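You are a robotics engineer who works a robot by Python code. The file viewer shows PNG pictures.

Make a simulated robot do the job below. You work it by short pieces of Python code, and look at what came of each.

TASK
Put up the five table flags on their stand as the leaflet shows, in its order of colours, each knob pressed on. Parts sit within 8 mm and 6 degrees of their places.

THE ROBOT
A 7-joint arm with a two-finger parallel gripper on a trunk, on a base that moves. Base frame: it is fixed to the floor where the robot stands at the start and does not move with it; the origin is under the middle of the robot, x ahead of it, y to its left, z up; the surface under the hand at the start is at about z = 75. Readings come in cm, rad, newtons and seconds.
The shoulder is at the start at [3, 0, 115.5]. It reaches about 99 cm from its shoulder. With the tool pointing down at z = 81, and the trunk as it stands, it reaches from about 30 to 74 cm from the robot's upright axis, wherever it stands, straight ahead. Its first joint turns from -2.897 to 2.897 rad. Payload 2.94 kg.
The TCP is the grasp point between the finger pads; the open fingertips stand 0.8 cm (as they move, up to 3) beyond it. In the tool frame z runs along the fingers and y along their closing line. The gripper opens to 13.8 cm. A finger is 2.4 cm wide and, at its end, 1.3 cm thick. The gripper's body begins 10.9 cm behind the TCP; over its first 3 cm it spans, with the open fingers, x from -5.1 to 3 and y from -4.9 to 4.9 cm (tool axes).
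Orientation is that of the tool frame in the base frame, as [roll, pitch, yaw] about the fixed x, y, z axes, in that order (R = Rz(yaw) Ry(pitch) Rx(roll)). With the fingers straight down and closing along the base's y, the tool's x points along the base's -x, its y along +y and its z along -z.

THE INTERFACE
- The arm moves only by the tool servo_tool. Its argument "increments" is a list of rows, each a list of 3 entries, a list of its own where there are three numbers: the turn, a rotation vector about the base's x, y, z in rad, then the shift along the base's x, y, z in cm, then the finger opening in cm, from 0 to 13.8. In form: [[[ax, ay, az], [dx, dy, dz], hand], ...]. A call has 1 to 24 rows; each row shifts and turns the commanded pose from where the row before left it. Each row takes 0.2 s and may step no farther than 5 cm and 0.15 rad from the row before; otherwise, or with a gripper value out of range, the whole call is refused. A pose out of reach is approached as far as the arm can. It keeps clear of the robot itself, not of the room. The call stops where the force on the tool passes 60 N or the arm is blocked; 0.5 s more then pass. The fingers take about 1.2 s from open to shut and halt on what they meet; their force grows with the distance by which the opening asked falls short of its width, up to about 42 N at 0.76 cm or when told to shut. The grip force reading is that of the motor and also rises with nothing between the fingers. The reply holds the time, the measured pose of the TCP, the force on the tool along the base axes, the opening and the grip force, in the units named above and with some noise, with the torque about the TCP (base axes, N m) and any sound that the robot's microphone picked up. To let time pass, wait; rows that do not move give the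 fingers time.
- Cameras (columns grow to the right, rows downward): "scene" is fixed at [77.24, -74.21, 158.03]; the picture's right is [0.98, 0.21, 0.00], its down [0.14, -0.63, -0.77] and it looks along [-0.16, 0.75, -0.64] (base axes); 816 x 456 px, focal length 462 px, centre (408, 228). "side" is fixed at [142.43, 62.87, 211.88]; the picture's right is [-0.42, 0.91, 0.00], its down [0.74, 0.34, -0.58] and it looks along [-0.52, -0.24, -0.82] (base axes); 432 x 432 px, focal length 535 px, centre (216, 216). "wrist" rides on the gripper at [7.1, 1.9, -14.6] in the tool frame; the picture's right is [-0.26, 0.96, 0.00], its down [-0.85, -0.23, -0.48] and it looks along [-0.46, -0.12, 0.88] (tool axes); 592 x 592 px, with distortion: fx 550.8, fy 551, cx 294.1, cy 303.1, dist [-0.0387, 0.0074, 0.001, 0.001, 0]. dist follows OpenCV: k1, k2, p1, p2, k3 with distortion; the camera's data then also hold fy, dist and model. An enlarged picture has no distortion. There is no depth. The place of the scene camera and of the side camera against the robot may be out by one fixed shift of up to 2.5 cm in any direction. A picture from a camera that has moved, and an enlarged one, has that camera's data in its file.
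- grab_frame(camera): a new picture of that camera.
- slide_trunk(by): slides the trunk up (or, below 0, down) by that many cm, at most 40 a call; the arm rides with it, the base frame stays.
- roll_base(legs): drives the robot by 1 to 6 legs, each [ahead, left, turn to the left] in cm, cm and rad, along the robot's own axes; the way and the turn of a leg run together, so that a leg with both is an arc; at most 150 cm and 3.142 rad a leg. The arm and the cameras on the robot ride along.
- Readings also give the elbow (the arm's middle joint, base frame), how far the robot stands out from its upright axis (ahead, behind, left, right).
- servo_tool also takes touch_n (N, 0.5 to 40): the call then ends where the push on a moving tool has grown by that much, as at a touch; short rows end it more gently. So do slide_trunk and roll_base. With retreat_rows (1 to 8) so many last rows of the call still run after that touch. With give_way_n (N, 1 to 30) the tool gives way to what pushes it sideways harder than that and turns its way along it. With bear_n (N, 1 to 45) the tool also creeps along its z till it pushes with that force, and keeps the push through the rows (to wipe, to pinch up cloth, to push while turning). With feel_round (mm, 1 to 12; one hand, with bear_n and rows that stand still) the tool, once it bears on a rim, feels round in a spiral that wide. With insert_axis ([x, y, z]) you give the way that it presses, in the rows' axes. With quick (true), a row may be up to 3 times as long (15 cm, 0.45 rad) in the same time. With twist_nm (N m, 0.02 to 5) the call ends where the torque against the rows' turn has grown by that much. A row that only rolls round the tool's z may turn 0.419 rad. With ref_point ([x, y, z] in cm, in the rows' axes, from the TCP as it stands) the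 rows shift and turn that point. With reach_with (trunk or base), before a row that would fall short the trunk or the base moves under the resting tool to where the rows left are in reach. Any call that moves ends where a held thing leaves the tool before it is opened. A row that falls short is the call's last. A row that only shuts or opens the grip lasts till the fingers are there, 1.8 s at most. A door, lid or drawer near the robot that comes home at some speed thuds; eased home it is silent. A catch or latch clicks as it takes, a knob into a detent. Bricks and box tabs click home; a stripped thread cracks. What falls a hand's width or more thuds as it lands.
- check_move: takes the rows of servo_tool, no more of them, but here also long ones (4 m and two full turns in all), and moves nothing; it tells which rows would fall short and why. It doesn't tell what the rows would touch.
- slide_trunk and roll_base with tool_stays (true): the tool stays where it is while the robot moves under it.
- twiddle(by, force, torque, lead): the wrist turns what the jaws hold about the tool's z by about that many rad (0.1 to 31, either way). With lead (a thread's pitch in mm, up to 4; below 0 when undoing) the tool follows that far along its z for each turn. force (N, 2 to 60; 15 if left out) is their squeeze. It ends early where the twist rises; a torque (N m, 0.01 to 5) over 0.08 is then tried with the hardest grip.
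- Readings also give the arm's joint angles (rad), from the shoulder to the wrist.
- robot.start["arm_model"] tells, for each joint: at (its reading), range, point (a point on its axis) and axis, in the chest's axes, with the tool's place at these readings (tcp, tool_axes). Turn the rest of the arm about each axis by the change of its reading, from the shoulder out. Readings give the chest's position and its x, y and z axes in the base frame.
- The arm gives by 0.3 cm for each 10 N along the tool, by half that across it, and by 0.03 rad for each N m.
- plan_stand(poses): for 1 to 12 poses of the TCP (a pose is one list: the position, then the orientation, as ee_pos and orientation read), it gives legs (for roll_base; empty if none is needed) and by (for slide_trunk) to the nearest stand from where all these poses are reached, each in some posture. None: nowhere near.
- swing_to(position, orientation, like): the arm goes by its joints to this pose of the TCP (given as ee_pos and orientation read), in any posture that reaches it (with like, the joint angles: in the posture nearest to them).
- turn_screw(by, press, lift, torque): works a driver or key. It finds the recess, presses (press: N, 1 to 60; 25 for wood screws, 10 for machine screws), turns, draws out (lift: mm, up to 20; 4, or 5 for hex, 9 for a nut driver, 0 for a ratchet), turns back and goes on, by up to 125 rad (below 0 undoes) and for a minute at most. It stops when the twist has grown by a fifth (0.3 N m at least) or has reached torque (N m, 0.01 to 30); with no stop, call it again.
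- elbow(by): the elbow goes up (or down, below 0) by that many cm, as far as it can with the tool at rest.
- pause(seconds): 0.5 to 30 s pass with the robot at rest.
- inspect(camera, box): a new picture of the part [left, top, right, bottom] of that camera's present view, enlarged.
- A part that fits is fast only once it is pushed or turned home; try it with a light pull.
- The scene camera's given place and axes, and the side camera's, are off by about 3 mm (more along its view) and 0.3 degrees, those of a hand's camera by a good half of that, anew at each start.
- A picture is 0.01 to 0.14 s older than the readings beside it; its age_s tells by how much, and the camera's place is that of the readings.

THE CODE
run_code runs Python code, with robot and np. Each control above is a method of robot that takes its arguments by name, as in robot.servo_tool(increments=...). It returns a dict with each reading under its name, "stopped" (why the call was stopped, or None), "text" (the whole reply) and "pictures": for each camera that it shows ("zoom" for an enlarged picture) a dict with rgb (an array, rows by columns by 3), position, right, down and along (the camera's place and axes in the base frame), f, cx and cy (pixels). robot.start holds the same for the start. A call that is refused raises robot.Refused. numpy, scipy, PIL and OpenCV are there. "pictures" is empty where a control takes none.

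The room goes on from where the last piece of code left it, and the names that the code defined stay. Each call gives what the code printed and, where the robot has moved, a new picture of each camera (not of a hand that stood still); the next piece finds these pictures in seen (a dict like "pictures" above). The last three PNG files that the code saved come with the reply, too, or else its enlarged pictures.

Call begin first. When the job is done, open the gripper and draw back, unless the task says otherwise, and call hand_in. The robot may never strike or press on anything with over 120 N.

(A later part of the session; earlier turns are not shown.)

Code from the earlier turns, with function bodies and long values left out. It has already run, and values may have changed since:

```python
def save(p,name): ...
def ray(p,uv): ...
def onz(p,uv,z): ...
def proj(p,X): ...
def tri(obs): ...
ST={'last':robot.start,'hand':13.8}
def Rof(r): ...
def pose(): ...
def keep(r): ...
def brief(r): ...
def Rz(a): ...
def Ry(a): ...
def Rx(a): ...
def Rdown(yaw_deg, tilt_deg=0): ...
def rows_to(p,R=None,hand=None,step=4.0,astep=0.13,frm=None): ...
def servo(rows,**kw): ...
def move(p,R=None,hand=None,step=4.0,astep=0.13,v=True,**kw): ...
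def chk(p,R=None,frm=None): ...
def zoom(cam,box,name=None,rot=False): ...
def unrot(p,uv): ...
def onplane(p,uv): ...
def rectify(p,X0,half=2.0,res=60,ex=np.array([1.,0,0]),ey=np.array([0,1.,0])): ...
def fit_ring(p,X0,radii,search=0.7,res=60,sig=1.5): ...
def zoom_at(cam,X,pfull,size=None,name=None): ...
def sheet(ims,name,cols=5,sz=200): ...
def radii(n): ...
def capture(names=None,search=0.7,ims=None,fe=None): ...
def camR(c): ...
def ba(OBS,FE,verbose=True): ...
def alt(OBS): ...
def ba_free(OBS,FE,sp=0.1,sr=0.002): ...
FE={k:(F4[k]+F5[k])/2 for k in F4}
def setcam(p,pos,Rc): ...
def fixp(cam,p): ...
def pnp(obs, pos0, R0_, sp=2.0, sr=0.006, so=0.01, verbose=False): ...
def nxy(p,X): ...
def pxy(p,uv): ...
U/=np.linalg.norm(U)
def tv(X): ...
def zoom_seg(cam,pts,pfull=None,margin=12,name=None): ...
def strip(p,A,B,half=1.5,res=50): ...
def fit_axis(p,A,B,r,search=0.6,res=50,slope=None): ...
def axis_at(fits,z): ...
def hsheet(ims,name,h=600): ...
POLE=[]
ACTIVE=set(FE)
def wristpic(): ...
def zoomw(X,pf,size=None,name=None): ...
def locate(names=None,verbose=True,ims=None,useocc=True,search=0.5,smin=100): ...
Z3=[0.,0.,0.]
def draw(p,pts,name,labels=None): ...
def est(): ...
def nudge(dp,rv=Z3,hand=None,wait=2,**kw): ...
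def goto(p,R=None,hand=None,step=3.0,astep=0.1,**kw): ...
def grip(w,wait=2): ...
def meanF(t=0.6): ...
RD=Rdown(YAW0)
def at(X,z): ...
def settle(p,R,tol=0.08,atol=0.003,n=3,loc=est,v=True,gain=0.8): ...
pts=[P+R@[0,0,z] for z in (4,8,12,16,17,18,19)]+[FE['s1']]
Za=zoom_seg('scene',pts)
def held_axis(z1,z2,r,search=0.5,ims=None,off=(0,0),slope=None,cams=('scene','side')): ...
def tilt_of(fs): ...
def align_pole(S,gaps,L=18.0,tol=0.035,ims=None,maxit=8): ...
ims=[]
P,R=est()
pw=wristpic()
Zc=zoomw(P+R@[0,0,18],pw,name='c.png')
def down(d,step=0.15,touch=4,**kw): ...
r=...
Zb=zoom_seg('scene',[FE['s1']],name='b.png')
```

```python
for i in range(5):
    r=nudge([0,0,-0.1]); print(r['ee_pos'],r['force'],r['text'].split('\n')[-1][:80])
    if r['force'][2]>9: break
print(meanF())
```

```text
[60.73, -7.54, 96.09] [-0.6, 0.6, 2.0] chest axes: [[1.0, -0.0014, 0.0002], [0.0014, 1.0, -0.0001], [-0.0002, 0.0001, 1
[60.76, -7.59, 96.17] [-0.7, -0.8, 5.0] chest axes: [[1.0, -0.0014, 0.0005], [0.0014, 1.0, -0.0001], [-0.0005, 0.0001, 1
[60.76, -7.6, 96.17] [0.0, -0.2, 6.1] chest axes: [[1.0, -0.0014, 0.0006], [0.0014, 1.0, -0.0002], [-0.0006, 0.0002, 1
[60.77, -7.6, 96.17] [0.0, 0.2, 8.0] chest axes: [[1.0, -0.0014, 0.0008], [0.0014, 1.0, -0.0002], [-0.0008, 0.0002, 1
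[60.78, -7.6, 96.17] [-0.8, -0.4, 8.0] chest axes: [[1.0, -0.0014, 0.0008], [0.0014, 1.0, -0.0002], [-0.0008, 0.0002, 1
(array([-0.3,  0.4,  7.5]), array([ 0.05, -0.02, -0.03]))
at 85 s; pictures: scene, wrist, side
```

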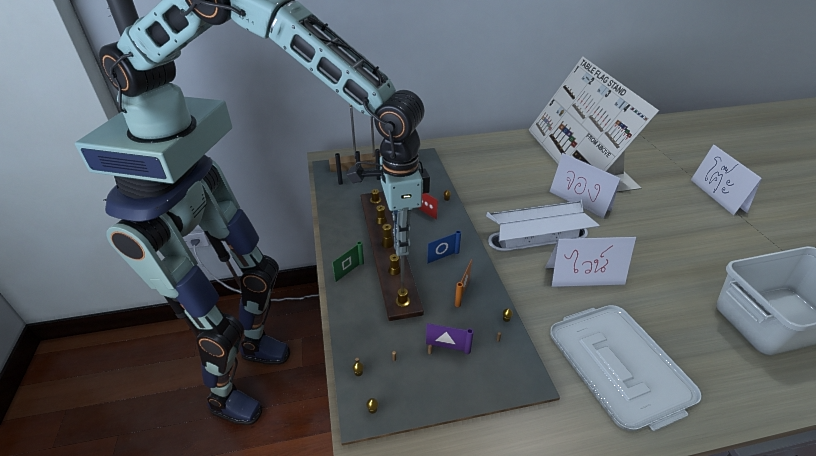

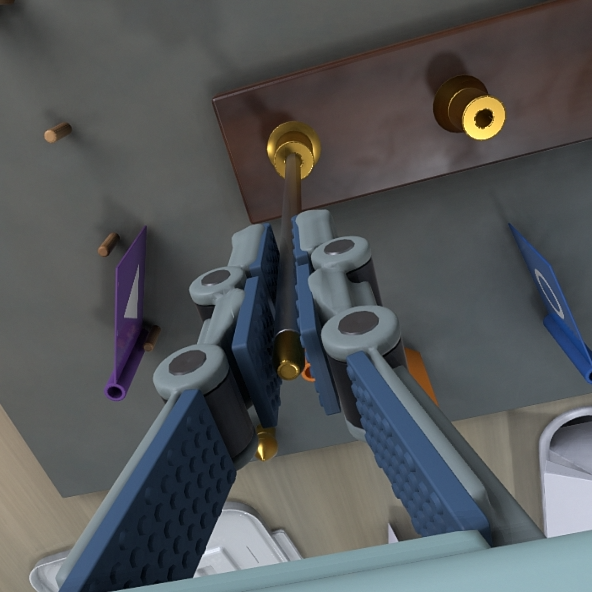

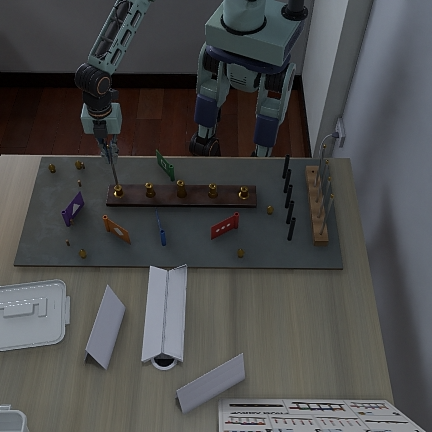

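```python
def release(w=3.5,back=0.0):
    if back: nudge([0,0,back],wait=1)
    o=ST['last']['opening']
    servo([[Z3,Z3,float(o+0.35)],[Z3,Z3,float(o+0.35)],[Z3,Z3,float(w)],[Z3,Z3,float(w)]]); brief(ST['last'])
def rise(z,step=2.0):
    dz=z-ST['last']['ee_pos'][2]; n=int(np.ceil(abs(dz)/step))
    r=servo([[Z3,[0,0,float(dz/n)],float(ST['hand'])]]*n); brief(r)
    if r['stopped']: raise RuntimeError('stopped')
def mv(p,R=None,hand=None,step=3.5,astep=0.12):
    r=move(p,R,hand,step,astep)
    if r['stopped']: raise RuntimeError('stopped')
    return r
def fetch_pole(i,sn):
    mv(at(POLE[i]-8*U,108),RD,hand=3.5)
    goto(at(POLE[i],102.5),RD,n=1,atol=0.01)
    goto(at(POLE[i],94),RD,step=1.5,n=3,tol=0.12,atol=0.008)
    grip(1.4,0); r=grip(0.2)
    if not(0.6<r['opening']<1.0 and r['finger_force']>10): raise RuntimeError('grip')
    r=servo([[Z3,[0,0,0.5],0.2]]*8,touch_n=6); brief(r)
    if r['stopped']: raise RuntimeError('stopped')
    mv(at(POLE[i],107.5),RD,step=2.5)
    mv(at(POLE[i]-5*U,107.5),RD)
    mv(at(FE[sn],107.5),RD)
    goto(at(FE[sn],FE[sn][2]+21),RD,step=2,n=1,atol=0.012,tol=0.2)
    ims=[]; ok=align_pole(FE[sn],[1.5,0.6],ims=ims,tol=0.06)
    hsheet(ims[-2:],'a.png',400)
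    P,R=est(); zoomw(P+R@[0,0,18],wristpic(),name='c.png')
    return ok
release(back=0.35); rise(108)
fetch_pole(1,'s2')
```

```text
t 86.6 pos [60.77 -7.59 96.14] ori [-3.139 -0.001 -2.714] F [0.8, 0.0, 0.0] M [-0.02, 0.01, -0.02] open 3.47 ff 0.1 stop None
t 88.3 pos [ 60.91  -7.56 107.88] ori [-3.137 -0.001 -2.714] F [-0.3, 0.5, 0.3] M [0.0, 0.0, 0.03] open 3.47 ff 0.0 stop None
t 92.0 pos [ 35.88  40.14 108.03] ori [ 3.139 -0.001 -2.72 ] F [-0.2, 0.2, 0.7] M [0.02, 0.0, 0.03] open 3.47 ff 0.0 stop None
settled 1 err [0.105 0.055 0.046] [4.469 1.791 0.349]
settled 1 err [-0.001 -0.001  0.094] [2.656 3.273 0.264]
t 97.0 pos [32.88 47.35 94.18] ori [ 3.138 -0.002 -2.719] F [0.6, 0.2, -0.1] M [0.03, 0.01, 0.02] open 1.4 ff 0.0 stop None
t 98.2 pos [32.88 47.35 94.17] ori [ 3.138 -0.002 -2.719] F [0.5, 0.3, -0.6] M [0.01, -0.01, -0.01] open 0.8 ff 41.4 stop None
t 100.2 pos [32.78 47.3  98.02] ori [ 3.136 -0.002 -2.719] F [0.7, 0.1, -1.7] M [0.02, 0.0, 0.01] open 0.8 ff 41.7 stop None
t 101.5 pos [ 32.74  47.33 107.73] ori [-3.139 -0.001 -2.719] F [-0.1, -0.2, -0.3] M [-0.01, 0.02, 0.0] open 0.8 ff 41.7 stop None
t 102.4 pos [ 34.9   42.81 107.34] ori [-3.137 -0.001 -2.719] F [-0.4, 0.0, -0.7] M [0.0, -0.02, 0.01] open 0.8 ff 42.0 stop None
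t 105.6 pos [ 57.07   1.27 107.56] ori [ 3.141  0.006 -2.72 ] F [-0.4, -0.4, -0.1] M [-0.03, -0.02, 0.0] open 0.8 ff 42.6 stop None
settled 0 err [ 0.066  0.045 -0.013] [-1.554  2.625 -0.983]
gap 2.99 err [0.109 0.045] tilt [-0.156 -0.446] r [0.401, 0.39] s [1.98, 2.66]
gap 1.44 err [0.006 0.042] tilt [-0.677 -1.196] r [0.402, 0.39] s [1.98, 2.75]
gap 0.56 err [-0.098  0.011] tilt [-0.61  -0.376] r [0.402, 0.39] s [2.06, 2.7]
gap 0.66 err [0.007 0.036] tilt [ 0.348 -0.602] r [0.401, 0.39] s [1.97, 2.67]
at 109 s; pictures: scene, wrist, side, a.png, c.png
```

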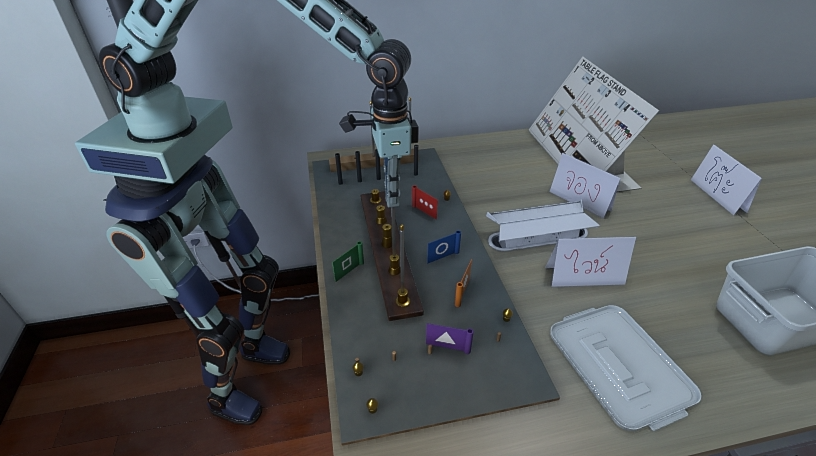

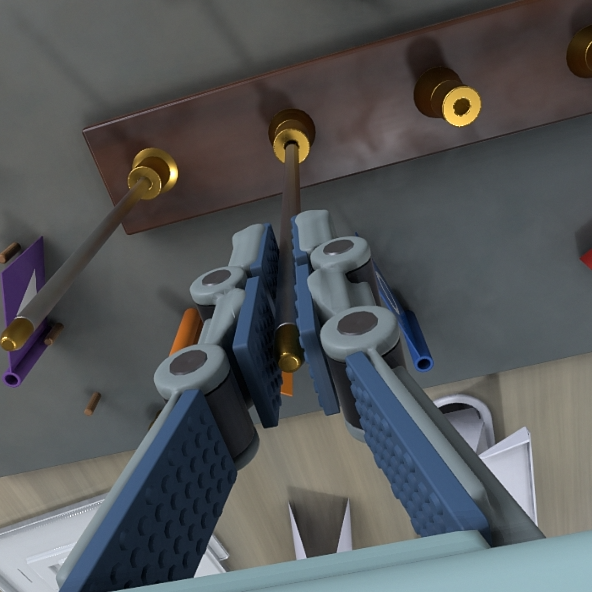

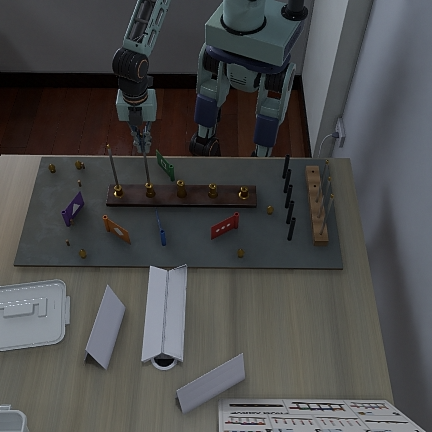

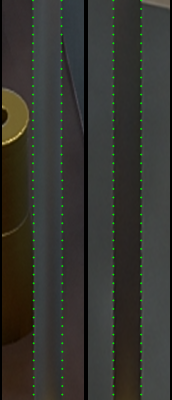

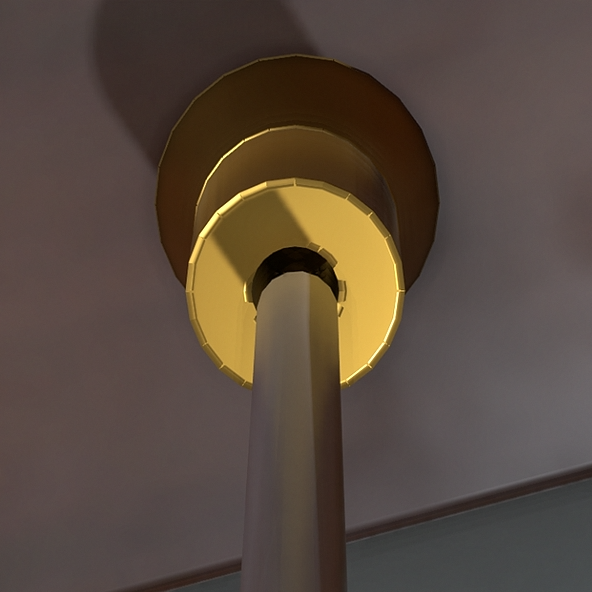

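```python
def seat_pole(sn):
    r=down(1.8); d=FE[sn][2]-(r['ee_pos'][2]-18); print('depth',d)
    if r['stopped']: raise RuntimeError('early touch')
    r=down(3.0); d=FE[sn][2]-(r['ee_pos'][2]-18); print('depth',d)
    if not r['stopped'] or d<2.6: raise RuntimeError('odd depth')
    r=nudge([0,0,-0.25]); brief(r)
    release(back=0.2); rise(109)
seat_pole('s2')
def fetch_pole(i,sn):
    mv(at(POLE[i]-8*U,109),RD,hand=3.5)
    goto(at(POLE[i],102.5),RD,n=1,atol=0.01)
    goto(at(POLE[i],94),RD,step=1.5,n=3,tol=0.12,atol=0.008)
    grip(1.4,0); r=grip(0.3)
    if not(0.6<r['opening']<1.0 and r['finger_force']>10): raise RuntimeError('grip')
    r=servo([[Z3,[0,0,0.5],0.3]]*8,touch_n=6); brief(r)
    if r['stopped']: raise RuntimeError('stopped')
    mv(at(POLE[i],107.5),RD,step=2.5)
    mv(at(POLE[i]-5*U,107.5),RD)
    mv(at(FE[sn],107.5),RD)
    goto(at(FE[sn],FE[sn][2]+21),RD,step=2,n=1,atol=0.012,tol=0.2)
    ims=[]; ok=align_pole(FE[sn],[1.5,0.6],ims=ims,tol=0.06)
    hsheet(ims[-2:],'a.png',400)
    P,R=est(); zoomw(P+R@[0,0,18],wristpic(),name='c.png')
    return ok
fetch_pole(2,'s3')
```

```text
t 111.5 pos [56.84  1.51 99.23] ori [-3.14  -0.003 -2.72 ] F [0.3, -0.3, 0.0] M [-0.02, 0.0, -0.03] open 0.8 ff 41.5 stop None
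depth 1.2331637250659213
STOPPED: stopped in row 13: the force on the tool changed by as much as was asked; the commanded pose now lies on the row's line, as far along as the tool got
t 114.6 pos [56.76  1.36 97.77] ori [ 3.141 -0.002 -2.72 ] F [0.6, -0.3, 0.5] M [0.0, -0.03, 0.01] open 0.8 ff 41.9 stop stopped in row 13: the force on the tool changed by as much as was asked; the commanded pose now lies on the row's line, as far along as the tool got
depth 2.6931637250659293
t 115.2 pos [56.77  1.37 97.76] ori [-3.14  -0.003 -2.72 ] F [-0.9, -0.1, 6.8] M [-0.01, 0.05, 0.01] open 0.8 ff 41.9 stop None
t 117.5 pos [56.74  1.39 97.72] ori [-3.14  -0.003 -2.72 ] F [0.1, 0.7, -0.2] M [0.0, 0.02, 0.04] open 3.51 ff 0.1 stop None
t 119.2 pos [ 56.71   1.5  108.98] ori [-3.14  -0.002 -2.72 ] F [0.1, -0.5, 0.2] M [-0.04, 0.03, 0.0] open 3.51 ff 0.2 stop None
t 122.2 pos [ 41.73  42.57 108.85] ori [-3.137 -0.003 -2.719] F [0.1, -0.6, -0.6] M [-0.02, -0.05, 0.0] open 3.54 ff 0.2 stop None
settled 1 err [-0.032  0.082 -0.017] [ 6.614 -3.415  0.092]
settled 3 err [-0.093 -0.005  0.052] [-0.728 -3.45   0.376]
t 128.7 pos [38.2  49.82 94.09] ori [ 3.135  0.003 -2.719] F [-0.4, -0.6, 1.1] M [0.01, 0.02, 0.0] open 1.35 ff 0.0 stop None
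t 129.9 pos [38.2  49.82 94.07] ori [ 3.135  0.002 -2.719] F [0.7, -0.1, 0.1] M [0.0, -0.02, 0.0] open 0.82 ff 36.0 stop None
t 132.0 pos [38.16 49.84 97.9 ] ori [ 3.135  0.004 -2.719] F [-0.5, -0.2, 0.0] M [-0.01, -0.02, 0.02] open 0.82 ff 35.5 stop None
t 133.4 pos [ 38.33  49.73 107.68] ori [-3.14   0.002 -2.719] F [1.0, 0.2, -0.8] M [-0.01, 0.03, 0.0] open 0.82 ff 36.0 stop None
t 134.2 pos [ 40.44  45.31 107.32] ori [ 3.14  -0.006 -2.719] F [-0.1, 0.8, 0.0] M [0.03, -0.01, -0.02] open 0.82 ff 35.2 stop None
t 136.8 pos [ 52.66  10.49 107.66] ori [-3.136  0.001 -2.718] F [-0.5, -0.6, -0.1] M [0.0, 0.0, -0.02] open 0.82 ff 35.5 stop None
settled 1 err [ 0.135 -0.042  0.032] [ 1.197  1.373 -4.302]
gap 3.03 err [ 0.127 -0.022] tilt [4.042 0.375] r [0.401, 0.39] s [1.93, 2.42]
gap 1.38 err [-0.002 -0.064] tilt [4.288 0.247] r [0.403, 0.39] s [2.0, 2.49]
gap 0.57 err [-0.047  0.011] tilt [3.363 2.285] r [0.402, 0.39] s [2.02, 2.52]
at 140 s; pictures: scene, wrist, side, a.png, c.png
```

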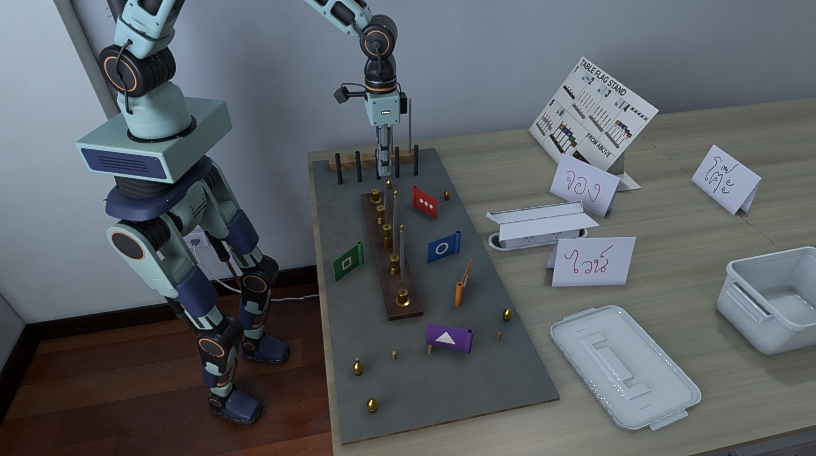

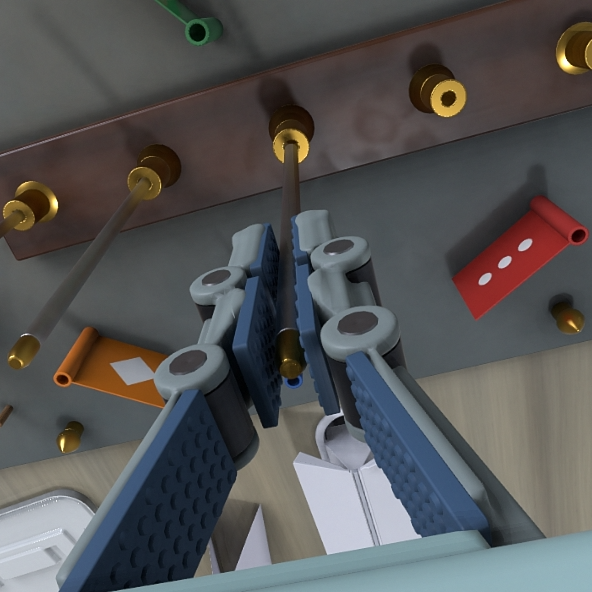

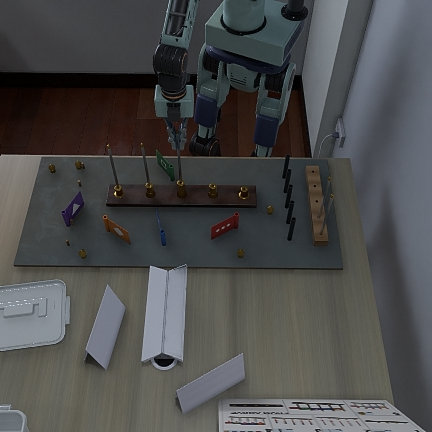

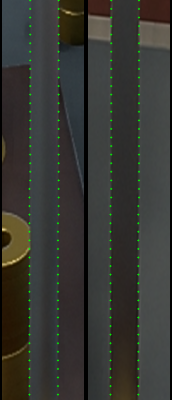

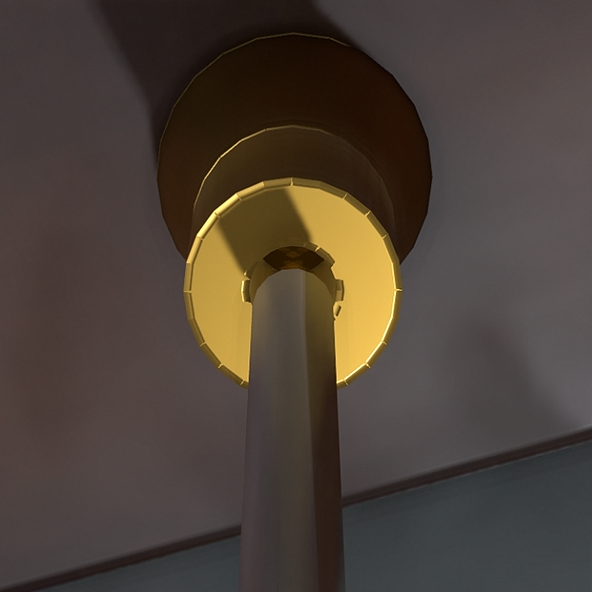

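```python
seat_pole('s3')
fetch_pole(3,'s4')
```

```text
t 142.7 pos [ 52.8  10.4 100.8] ori [ 3.139 -0.001 -2.723] F [-0.1, 0.6, -1.0] M [-0.03, 0.01, 0.02] open 0.82 ff 35.8 stop None
depth 1.0694658595526931
STOPPED: stopped in row 14: the force on the tool changed by as much as was asked; the commanded pose now lies on the row's line, as far along as the tool got
t 146.1 pos [52.91 10.26 98.98] ori [ 3.139 -0.001 -2.723] F [0.2, -0.1, 1.0] M [0.02, 0.0, 0.0] open 0.82 ff 34.9 stop stopped in row 14: the force on the tool changed by as much as was asked; the commanded pose now lies on the row's line, as far along as the tool got
depth 2.8894658595526863
t 146.7 pos [52.91 10.26 98.98] ori [ 3.139 -0.001 -2.723] F [-0.7, -0.5, 3.9] M [0.0, 0.04, 0.0] open 0.82 ff 35.0 stop None
t 148.8 pos [52.82 10.37 98.87] ori [ 3.139 -0.001 -2.723] F [0.0, 0.4, -0.2] M [-0.02, 0.0, -0.02] open 3.52 ff 0.0 stop None
t 150.6 pos [ 52.87  10.39 109.01] ori [ 3.139 -0.001 -2.723] F [0.4, 0.8, -0.3] M [-0.02, 0.03, 0.02] open 3.58 ff 0.5 stop None
t 153.3 pos [ 46.93  44.93 109.11] ori [-3.139 -0.001 -2.725] F [0.1, 0.3, -0.6] M [-0.02, 0.0, -0.01] open 3.58 ff 0.1 stop None
settled 1 err [0.036 0.084 0.015] [0.104 0.366 2.856]
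settled 0 err [ 0.079 -0.043 -0.015] [-1.613  1.026  3.121]
t 157.9 pos [43.85 52.28 94.02] ori [-3.141 -0.003 -2.717] F [0.1, 0.0, 0.8] M [0.0, -0.02, 0.02] open 1.39 ff 0.3 stop None
t 159.0 pos [43.85 52.28 94.  ] ori [-3.141 -0.003 -2.717] F [0.0, -0.9, 0.4] M [0.02, -0.03, -0.03] open 0.81 ff 35.0 stop None
t 161.0 pos [43.82 52.38 97.94] ori [ 3.141  0.001 -2.714] F [0.0, -0.7, -0.3] M [-0.01, 0.0, -0.02] open 0.81 ff 35.4 stop None
t 162.2 pos [ 43.82  52.31 107.48] ori [ 3.139  0.002 -2.725] F [0.3, -0.7, 0.3] M [0.01, 0.03, 0.01] open 0.81 ff 34.7 stop None
t 162.9 pos [ 45.89  47.78 107.41] ori [ 3.138  0.002 -2.713] F [0.1, -0.1, -0.4] M [0.01, -0.02, 0.01] open 0.81 ff 35.9 stop None
t 165.2 pos [ 48.83  19.   107.65] ori [ 3.141 -0.003 -2.724] F [-0.2, 0.1, -1.0] M [-0.03, 0.03, -0.02] open 0.81 ff 35.2 stop None
settled 1 err [-0.111 -0.014  0.048] [ 4.633 -3.074 -3.583]
gap 3.05 err [0.044 0.153] tilt [-1.522 -9.886] r [0.4, 0.392] s [1.92, 2.56]
gap 1.50 err [-0.01   0.039] tilt [-3.35  -9.002] r [0.399, 0.387] s [2.36, 2.55]
gap 0.64 err [0.13  0.063] tilt [-1.747 -7.363] r [0.4, 0.387] s [1.86, 2.61]
gap 0.66 err [-0.005 -0.075] tilt [-2.779 -7.345] r [0.4, 0.386] s [2.28, 2.57]
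gap 0.65 err [-0.033 -0.083] tilt [-1.634 -7.097] r [0.4, 0.386] s [2.25, 2.57]
gap 0.62 err [0.021 0.042] tilt [-3.915 -8.926] r [0.397, 0.388] s [2.11, 2.57]
at 171 s; pictures: scene, wrist, side, a.png, c.png
```

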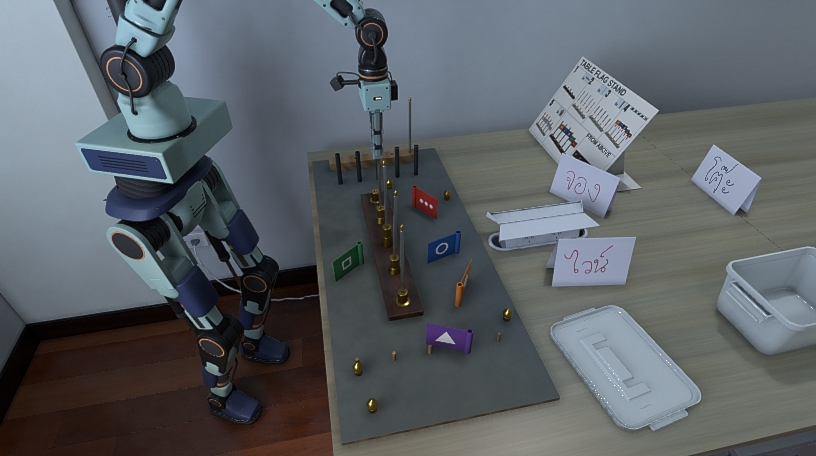

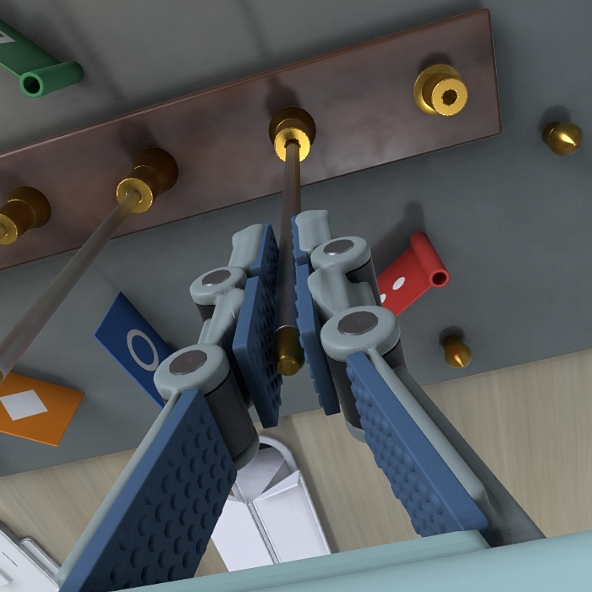

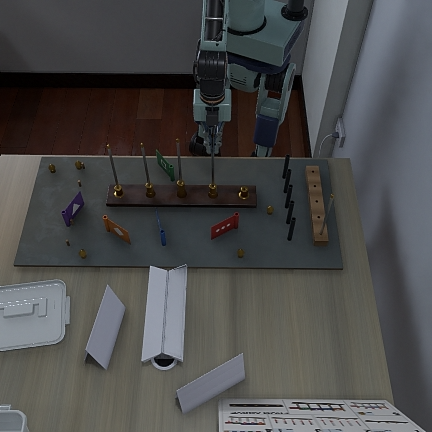

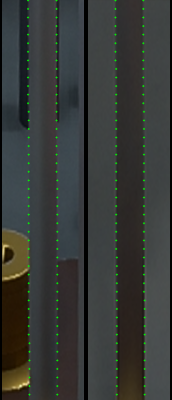

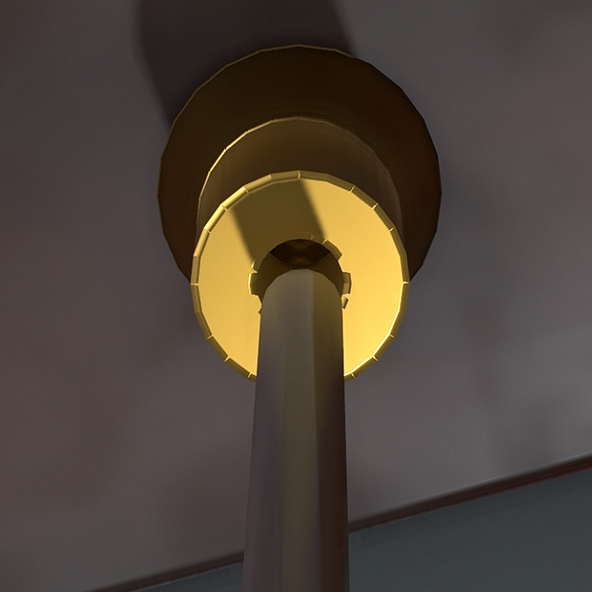

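```python
seat_pole('s4')
fetch_pole(4,'s5')
```

```text
t 173.5 pos [48.75 19.09 99.41] ori [ 3.138  0.003 -2.722] F [0.4, -0.7, 0.2] M [0.01, 0.02, 0.0] open 0.81 ff 35.3 stop None
depth 1.0699551729333905
STOPPED: stopped in row 15: the force on the tool changed by as much as was asked; the commanded pose now lies on the row's line, as far along as the tool got
t 176.9 pos [48.83 19.13 97.55] ori [ 3.138  0.005 -2.722] F [0.5, 0.3, 0.4] M [0.01, -0.05, 0.0] open 0.81 ff 35.6 stop stopped in row 15: the force on the tool changed by as much as was asked; the commanded pose now lies on the row's line, as far along as the tool got
depth 2.92995517293339
t 177.6 pos [48.85 19.21 97.56] ori [ 3.139  0.005 -2.722] F [-0.5, 0.3, 7.7] M [-0.07, 0.1, -0.02] open 0.81 ff 35.5 stop None
t 179.7 pos [48.74 19.26 97.55] ori [ 3.139  0.003 -2.722] F [1.4, 0.5, -0.2] M [-0.01, 0.01, 0.04] open 3.43 ff 0.0 stop None
t 181.4 pos [ 48.77  19.32 108.99] ori [ 3.139  0.003 -2.722] F [0.0, -0.1, 0.0] M [0.01, -0.01, 0.0] open 3.43 ff 0.3 stop None
t 183.7 pos [ 52.49  47.44 108.87] ori [-3.136 -0.007 -2.716] F [-0.3, -0.7, 0.5] M [0.02, 0.0, -0.02] open 3.43 ff 0.0 stop None
settled 1 err [ 0.095 -0.1    0.027] [ 3.92  -4.512 -4.648]
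settled 0 err [-0.066  0.063  0.06 ] [0.007 5.884 2.772]
t 188.4 pos [49.22 54.8  94.09] ori [ 3.14  -0.006 -2.716] F [-0.5, -0.4, 0.5] M [-0.04, 0.0, -0.03] open 1.35 ff 0.0 stop None
t 189.4 pos [49.23 54.8  94.07] ori [ 3.14  -0.006 -2.716] F [0.4, -0.4, -0.7] M [0.02, -0.02, 0.01] open 0.79 ff 35.9 stop None
t 191.4 pos [49.44 54.79 98.02] ori [ 3.14  -0.004 -2.716] F [0.9, 0.3, 0.5] M [0.0, 0.02, 0.0] open 0.79 ff 35.9 stop None
t 192.7 pos [ 49.08  54.93 107.52] ori [ 3.141 -0.003 -2.721] F [0.0, 0.4, 0.7] M [0.03, 0.04, 0.03] open 0.79 ff 35.8 stop None
t 193.5 pos [ 51.48  50.18 107.41] ori [ 3.139 -0.002 -2.72 ] F [-0.3, 1.2, -0.2] M [-0.01, -0.02, 0.02] open 0.79 ff 35.4 stop None
t 195.3 pos [ 44.67  28.13 107.43] ori [-3.141  0.008 -2.719] F [-0.1, -0.2, -0.7] M [-0.02, 0.04, -0.02] open 0.79 ff 35.3 stop None
settled 1 err [ 0.006 -0.044  0.094] [-1.647 -4.615 -0.215]
gap 3.09 err [ 0.128 -0.086] tilt [-12.188   1.389] r [0.393, 0.381] s [1.86, 1.97]
gap 1.45 err [-0.153  0.108] tilt [-11.667   1.567] r [0.393, 0.381] s [1.75, 1.98]
gap 0.62 err [-0.014 -0.016] tilt [-11.627   1.848] r [0.393, 0.382] s [1.74, 2.04]
at 199 s; pictures: scene, wrist, side, a.png, c.png
```

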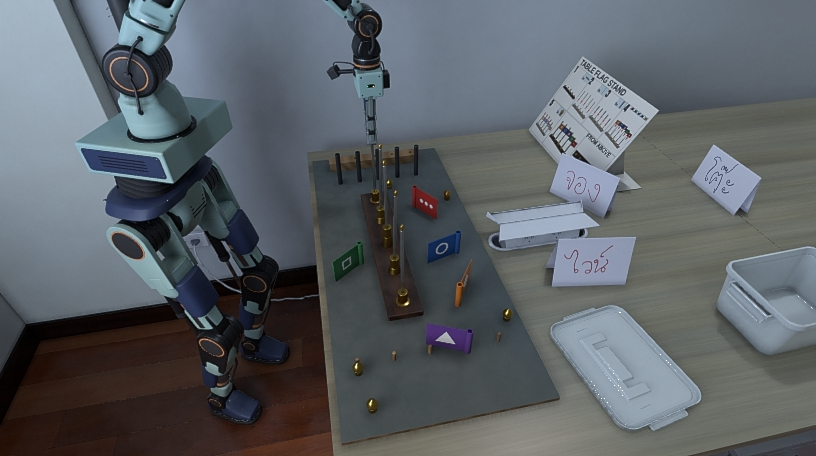

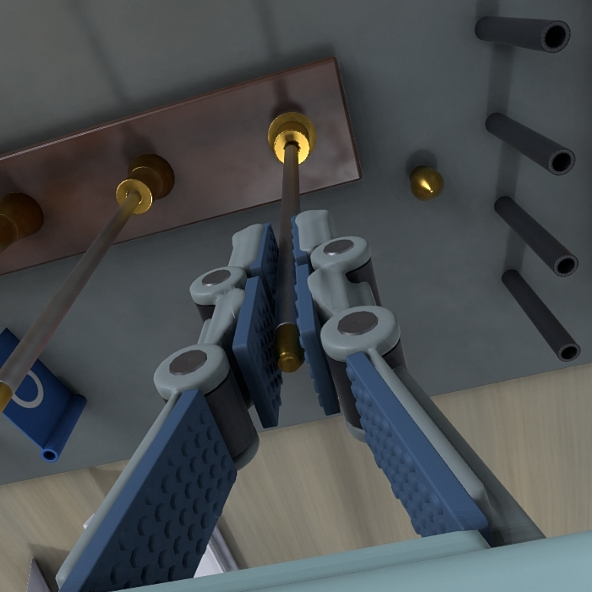

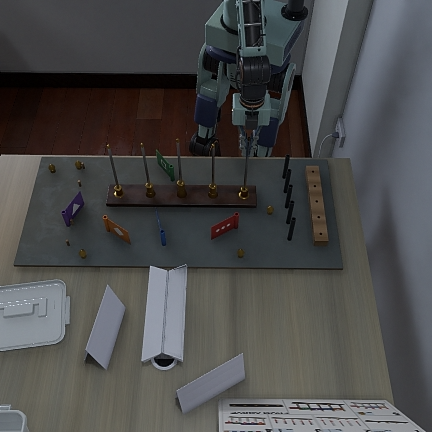

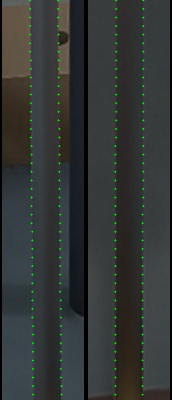

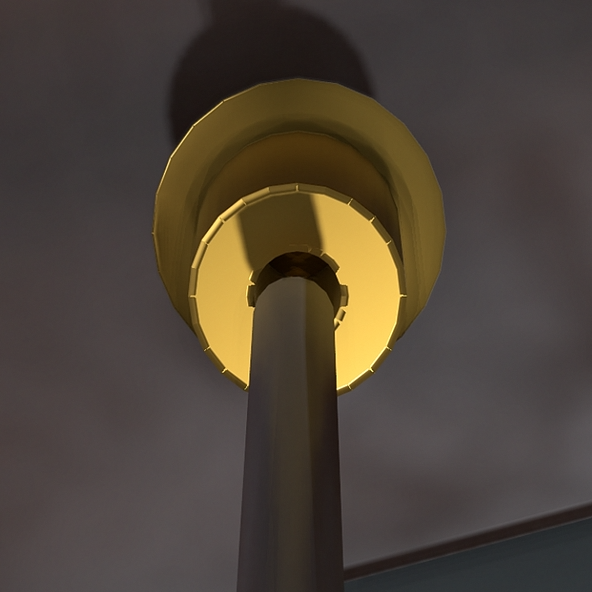

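```python
seat_pole('s5')
mv(at(FE['l0'],108),RD,hand=3.5)
SN=['s1','s2','s3','s4','s5']
def pole_axis(sn,z1=3,z2=17,ims=None,search=0.6):
    A=FE[sn]+[0,0,z2];B=FE[sn]+[0,0,z1]
    fs=[fit_axis(zoom_seg(c,[A,B]),A,B,0.395,search) for c in('scene','side')]
    if ims is not None: ims+=[f['vis'] for f in fs]
    return fs
ims=[]
for sn in SN:
    fs=pole_axis(sn,ims=ims); S_=FE[sn]
    print(sn,'foot',axis_at(fs,S_[2])-S_,'top',axis_at(fs,S_[2]+19.1)-S_,[round(float(f['r']),3) for f in fs])
hsheet(ims,'a.png')
pts=[FE[s]+[0,0,19.1] for s in SN]
Za=zoom_seg('scene',pts); draw(Za,pts,'b.png')
Zb=zoom_seg('side',pts); draw(Zb,pts,'c.png')
```

```text
t 201.3 pos [44.68 28.24 97.69] ori [-3.139  0.001 -2.719] F [0.1, -0.6, 0.7] M [-0.05, 0.02, 0.02] open 0.79 ff 35.5 stop None
depth 1.3991086103468717
STOPPED: stopped in row 14: the force on the tool changed by as much as was asked; the commanded pose now lies on the row's line, as far along as the tool got
t 204.6 pos [44.61 28.16 96.37] ori [-3.139  0.003 -2.719] F [0.6, -0.2, 0.4] M [0.01, 0.01, 0.01] open 0.79 ff 35.7 stop stopped in row 14: the force on the tool changed by as much as was asked; the commanded pose now lies on the row's line, as far along as the tool got
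depth 2.719108610346865
t 205.2 pos [44.62 28.16 96.37] ori [-3.139  0.001 -2.719] F [-0.2, -0.2, 4.2] M [-0.03, 0.03, -0.03] open 0.79 ff 35.5 stop None
t 207.3 pos [44.61 28.16 96.36] ori [-3.139  0.001 -2.719] F [0.0, -0.1, -0.5] M [0.03, 0.02, 0.0] open 3.53 ff 0.2 stop None
t 209.3 pos [ 44.63  28.29 108.97] ori [-3.139  0.001 -2.719] F [1.3, 0.6, -0.9] M [-0.01, 0.02, 0.01] open 3.53 ff 0.1 stop None
t 210.7 pos [ 31.15  36.56 107.9 ] ori [-3.136  0.003 -2.719] F [-0.1, -0.5, -0.8] M [0.03, 0.01, -0.01] open 3.53 ff 0.1 stop None
s1 foot [-0.011  0.004  0.   ] top [-0.011  0.004 19.1  ] [0.39, 0.39]
s2 foot [0.038 0.03  0.   ] top [ 0.661  0.132 19.1  ] [0.398, 0.392]
s3 foot [-0.026  0.043  0.   ] top [-0.046 -0.002 19.1  ] [0.4, 0.395]
s4 foot [0.039 0.036 0.   ] top [ 0.568  0.361 19.1  ] [0.4, 0.395]
s5 foot [-0.051  0.012  0.   ] top [-0.576 -0.067 19.1  ] [0.393, 0.388]
at 211 s; pictures: scene, wrist, side, a.png, b.png, c.png
```

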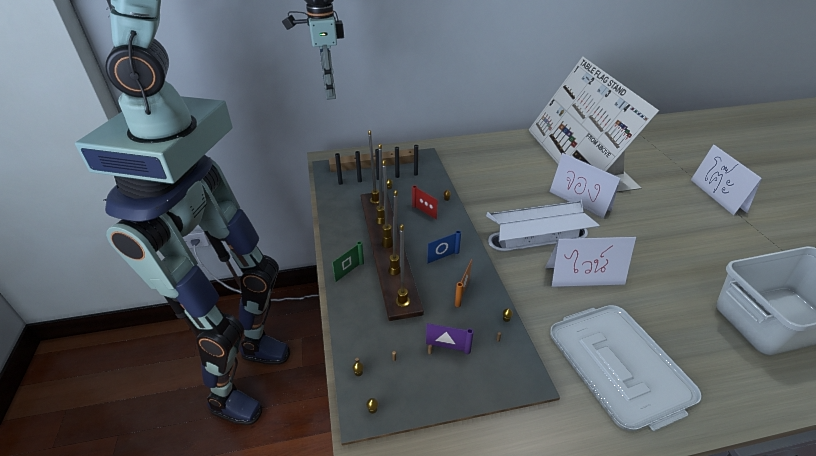

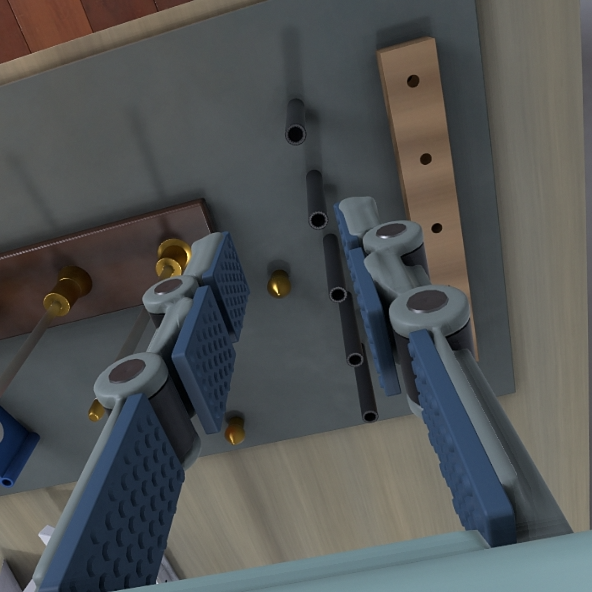

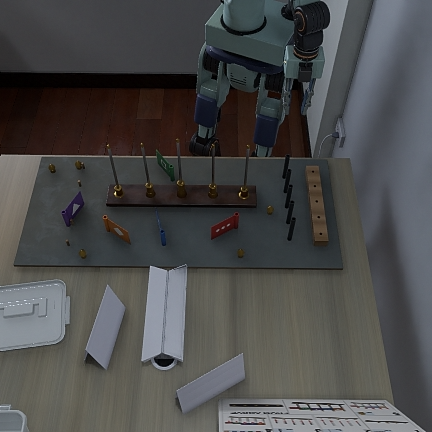

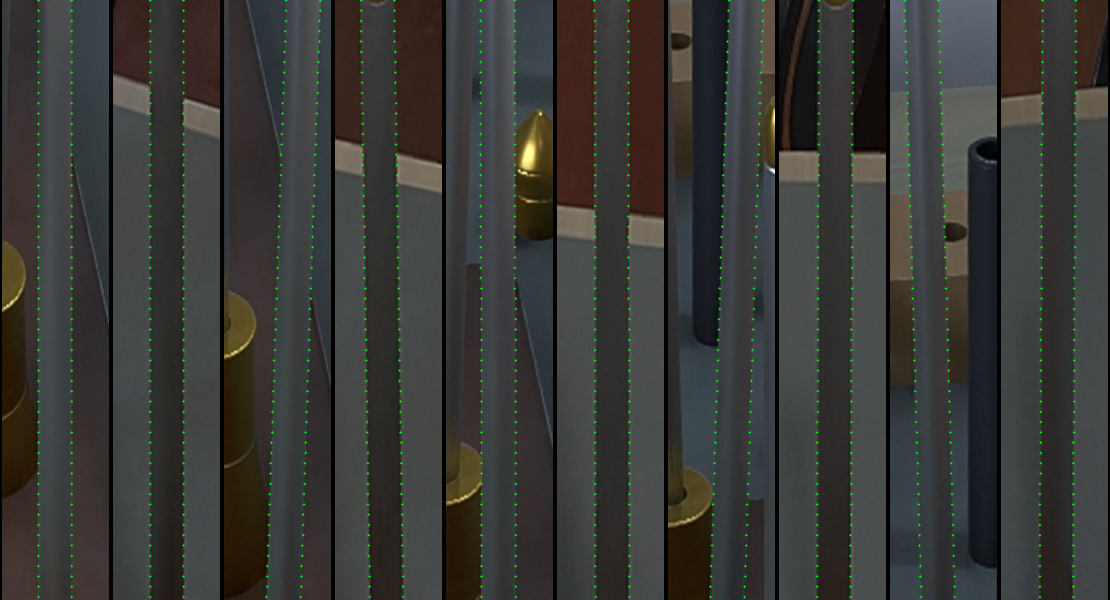

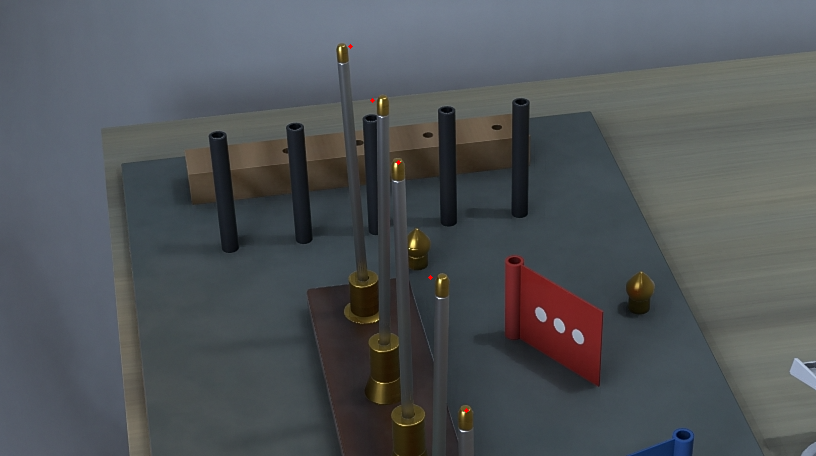

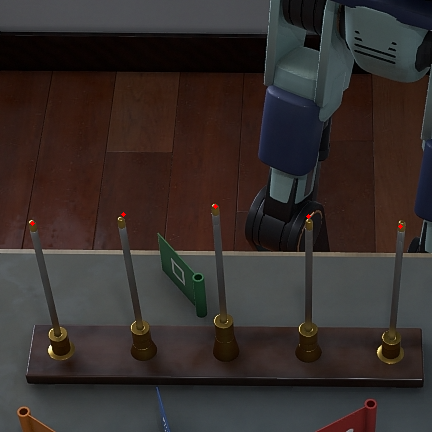

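```python
for s in SN: ACTIVE.discard(s)
PT=19.1
def pick_sleeve(ln):
    X=FE[ln]; ACTIVE.discard(ln)
    goto(at(X,91),RD,hand=3.8,n=1,atol=0.01)
    goto(at(X,86.5),RD,step=1.5,n=3,tol=0.12,atol=0.007)
    grip(2.0,0); r=grip(0.9)
    if not(1.1<r['opening']<1.6 and r['finger_force']>8): raise RuntimeError('grip')
    zg=est()[0][2]
    r=servo([[Z3,[0,0,0.4],0.9]]*9,touch_n=6); brief(r)
    if r['stopped']: raise RuntimeError('stopped')
    return zg-75.95
Ls=pick_sleeve('l0'); print(Ls)
rise(117.5,3)
mv(at(FE['s1'],117.5),RD)
goto(at(FE['s1'],FE['s1'][2]+PT+Ls+3),RD,step=2,n=1,atol=0.008,tol=0.2)
P,R=est()
zs=[4,6,8,10,11]
pts=[P+R@[0,0,z] for z in zs]+[FE['s1']+[0,0,PT]]
Za=zoom_seg('scene',pts); draw(Za,pts,'a.png',zs+['t'])
Zb=zoom_seg('side',pts); draw(Zb,pts,'b.png',zs+['t'])
pw=wristpic(); Zc=zoomw(P+R@[0,0,11],pw); draw(Zc,pts,'c.png',zs+['t'])
```

```text
settled 1 err [ 0.119  0.039 -0.1  ] [ 0.56   1.856 -0.368]
settled 1 err [-0.035  0.004  0.01 ] [ 0.134  1.8   -0.883]
t 215.7 pos [31.08 36.76 86.55] ori [ 3.14  -0.002 -2.72 ] F [0.0, -0.2, 0.3] M [0.04, 0.02, -0.03] open 2.05 ff 0.1 stop None
t 216.9 pos [31.08 36.76 86.54] ori [ 3.14  -0.002 -2.72 ] F [0.8, -0.4, -0.2] M [0.03, 0.0, -0.03] open 1.4 ff 24.1 stop None
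t 219.1 pos [30.92 36.58 90.05] ori [ 3.14  -0.001 -2.718] F [-0.4, -0.3, -0.9] M [-0.02, -0.01, 0.0] open 1.4 ff 23.7 stop None
10.555177426997986
t 221.7 pos [ 30.99  36.56 117.58] ori [ 3.139  0.    -2.718] F [0.0, -0.6, -0.9] M [-0.01, 0.0, -0.01] open 1.4 ff 24.8 stop None
t 225.4 pos [ 60.95  -7.26 117.65] ori [ 3.136 -0.001 -2.718] F [0.2, -0.5, -0.3] M [-0.01, -0.01, 0.0] open 1.4 ff 24.3 stop None
settled 1 err [-0.073 -0.008 -0.008] [ 1.671 -1.774  1.729]
at 227 s; pictures: scene, wrist, side, a.png, b.png, c.png
```

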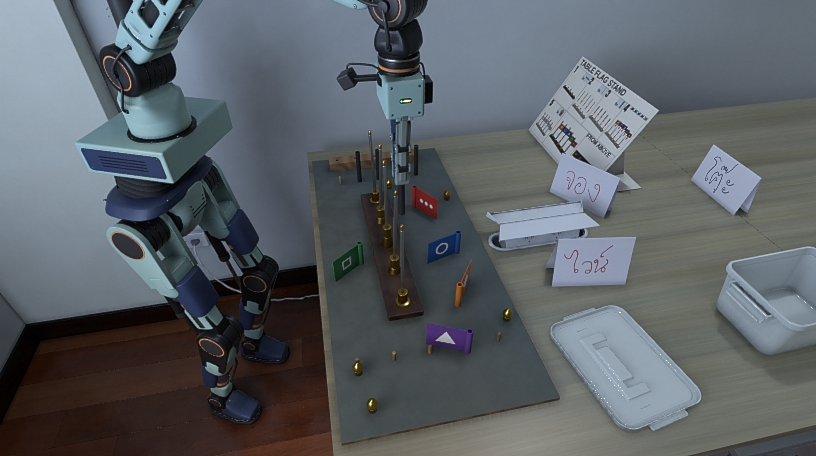

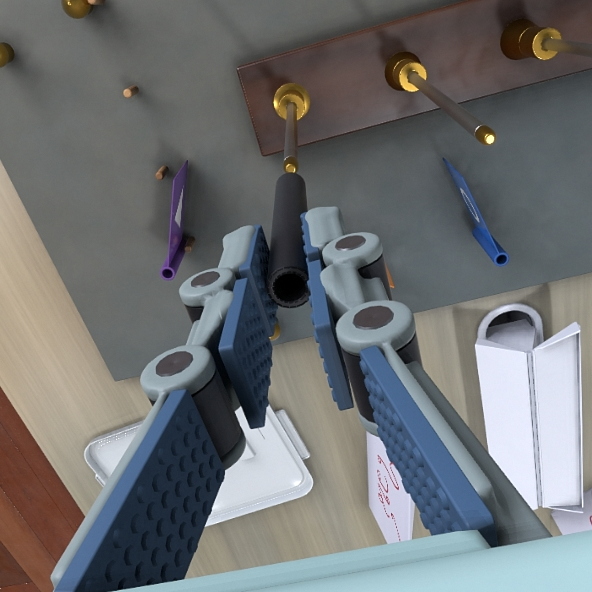

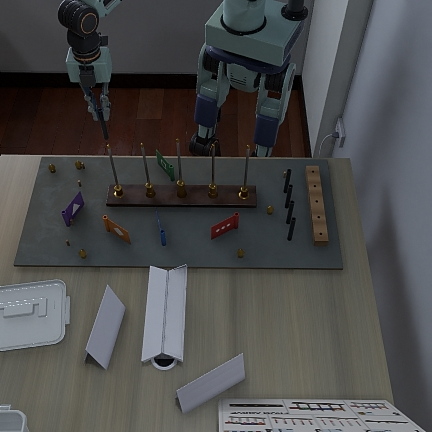

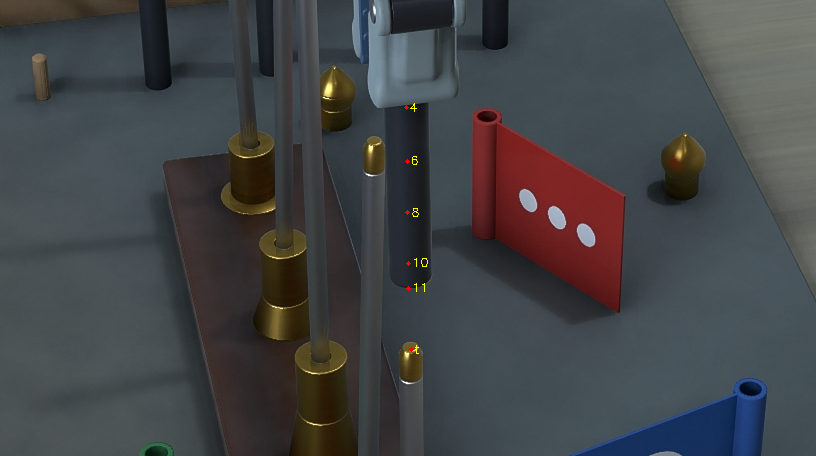

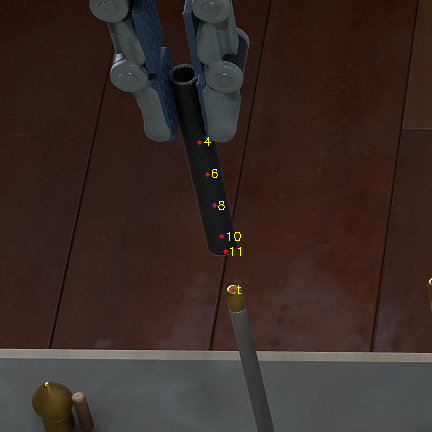

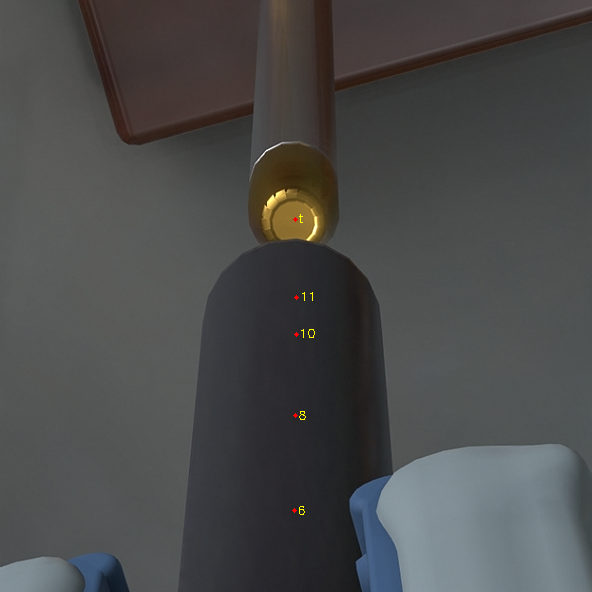

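```python
def align_on(T,L,gaps,z1,z2,r,tol=0.06,ims=None,maxit=8,slope=0.25):
    k=0
    for it in range(maxit):
        fs,P,R=held_axis(z1,z2,r,ims=ims,slope=slope)
        gap=P[2]-L-T[2]; e=axis_at(fs,P[2]-L)[:2]-T[:2]
        print(f'gap {gap:.2f} err',e,'tilt',tilt_of(fs)*1000,'r',[round(float(f['r']),3) for f in fs],'s',[round(float(f['s']),2) for f in fs])
        if np.linalg.norm(e)>0.7: raise RuntimeError('far off')
        if k>=len(gaps) and np.linalg.norm(e)<tol: return True
        dz=gaps[k]-gap if k<len(gaps) else 0.0
        g=1.0 if k<len(gaps) else 0.7
        k+=1
        rr=nudge([-g*e[0],-g*e[1],dz])
        if rr['stopped']: raise RuntimeError('stopped')
    return False
def pole_top(sn,z1=3,z2=16,ims=None):
    fs=pole_axis(sn,z1,z2,ims); T=axis_at(fs,FE[sn][2]+PT); print(sn,'top off',T-FE[sn],'foot',axis_at(fs,FE[sn][2])-FE[sn],[round(float(f['r']),3) for f in fs]); return T
ims=[]
T=pole_top('s1',ims=ims)
ok=align_on(T,Ls,[1.4,0.6],4.8,9.6,0.69,ims=ims)
hsheet(ims[:2]+ims[-2:],'a.png',400)
P,R=est(); zoomw(P+R@[0,0,11],wristpic(),name='c.png'); zoom_seg('scene',[T],name='b.png')
```

```text
s1 top off [-0.011  0.004 19.1  ] foot [-0.011  0.004  0.   ] [0.39, 0.39]
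gap 2.99 err [-0.102 -0.032] tilt [9.801 8.319] r [0.7, 0.69] s [2.09, 2.07]
gap 1.43 err [-0.175 -0.155] tilt [22.044 26.547] r [0.695, 0.651] s [1.96, 2.33]
gap 0.57 err [0.338 0.12 ] tilt [-10.286  -8.368] r [0.658, 0.69] s [2.34, 1.99]
gap 0.63 err [0.217 0.064] tilt [-11.914  -3.049] r [0.658, 0.692] s [2.3, 1.97]
gap 0.43 err [-0.208 -0.055] tilt [23.312 20.158] r [0.72, 0.69] s [1.95, 1.98]
gap 0.55 err [0.087 0.149] tilt [-9.987 -7.7  ] r [0.657, 0.69] s [2.29, 1.97]
gap 0.40 err [ 0.131 -0.011] tilt [-11.7    -3.308] r [0.657, 0.651] s [2.27, 2.36]
gap 0.49 err [-0.196 -0.211] tilt [22.269 19.186] r [0.692, 0.69] s [1.89, 2.01]
at 233 s; pictures: scene, wrist, side, a.png, c.png, b.png
```

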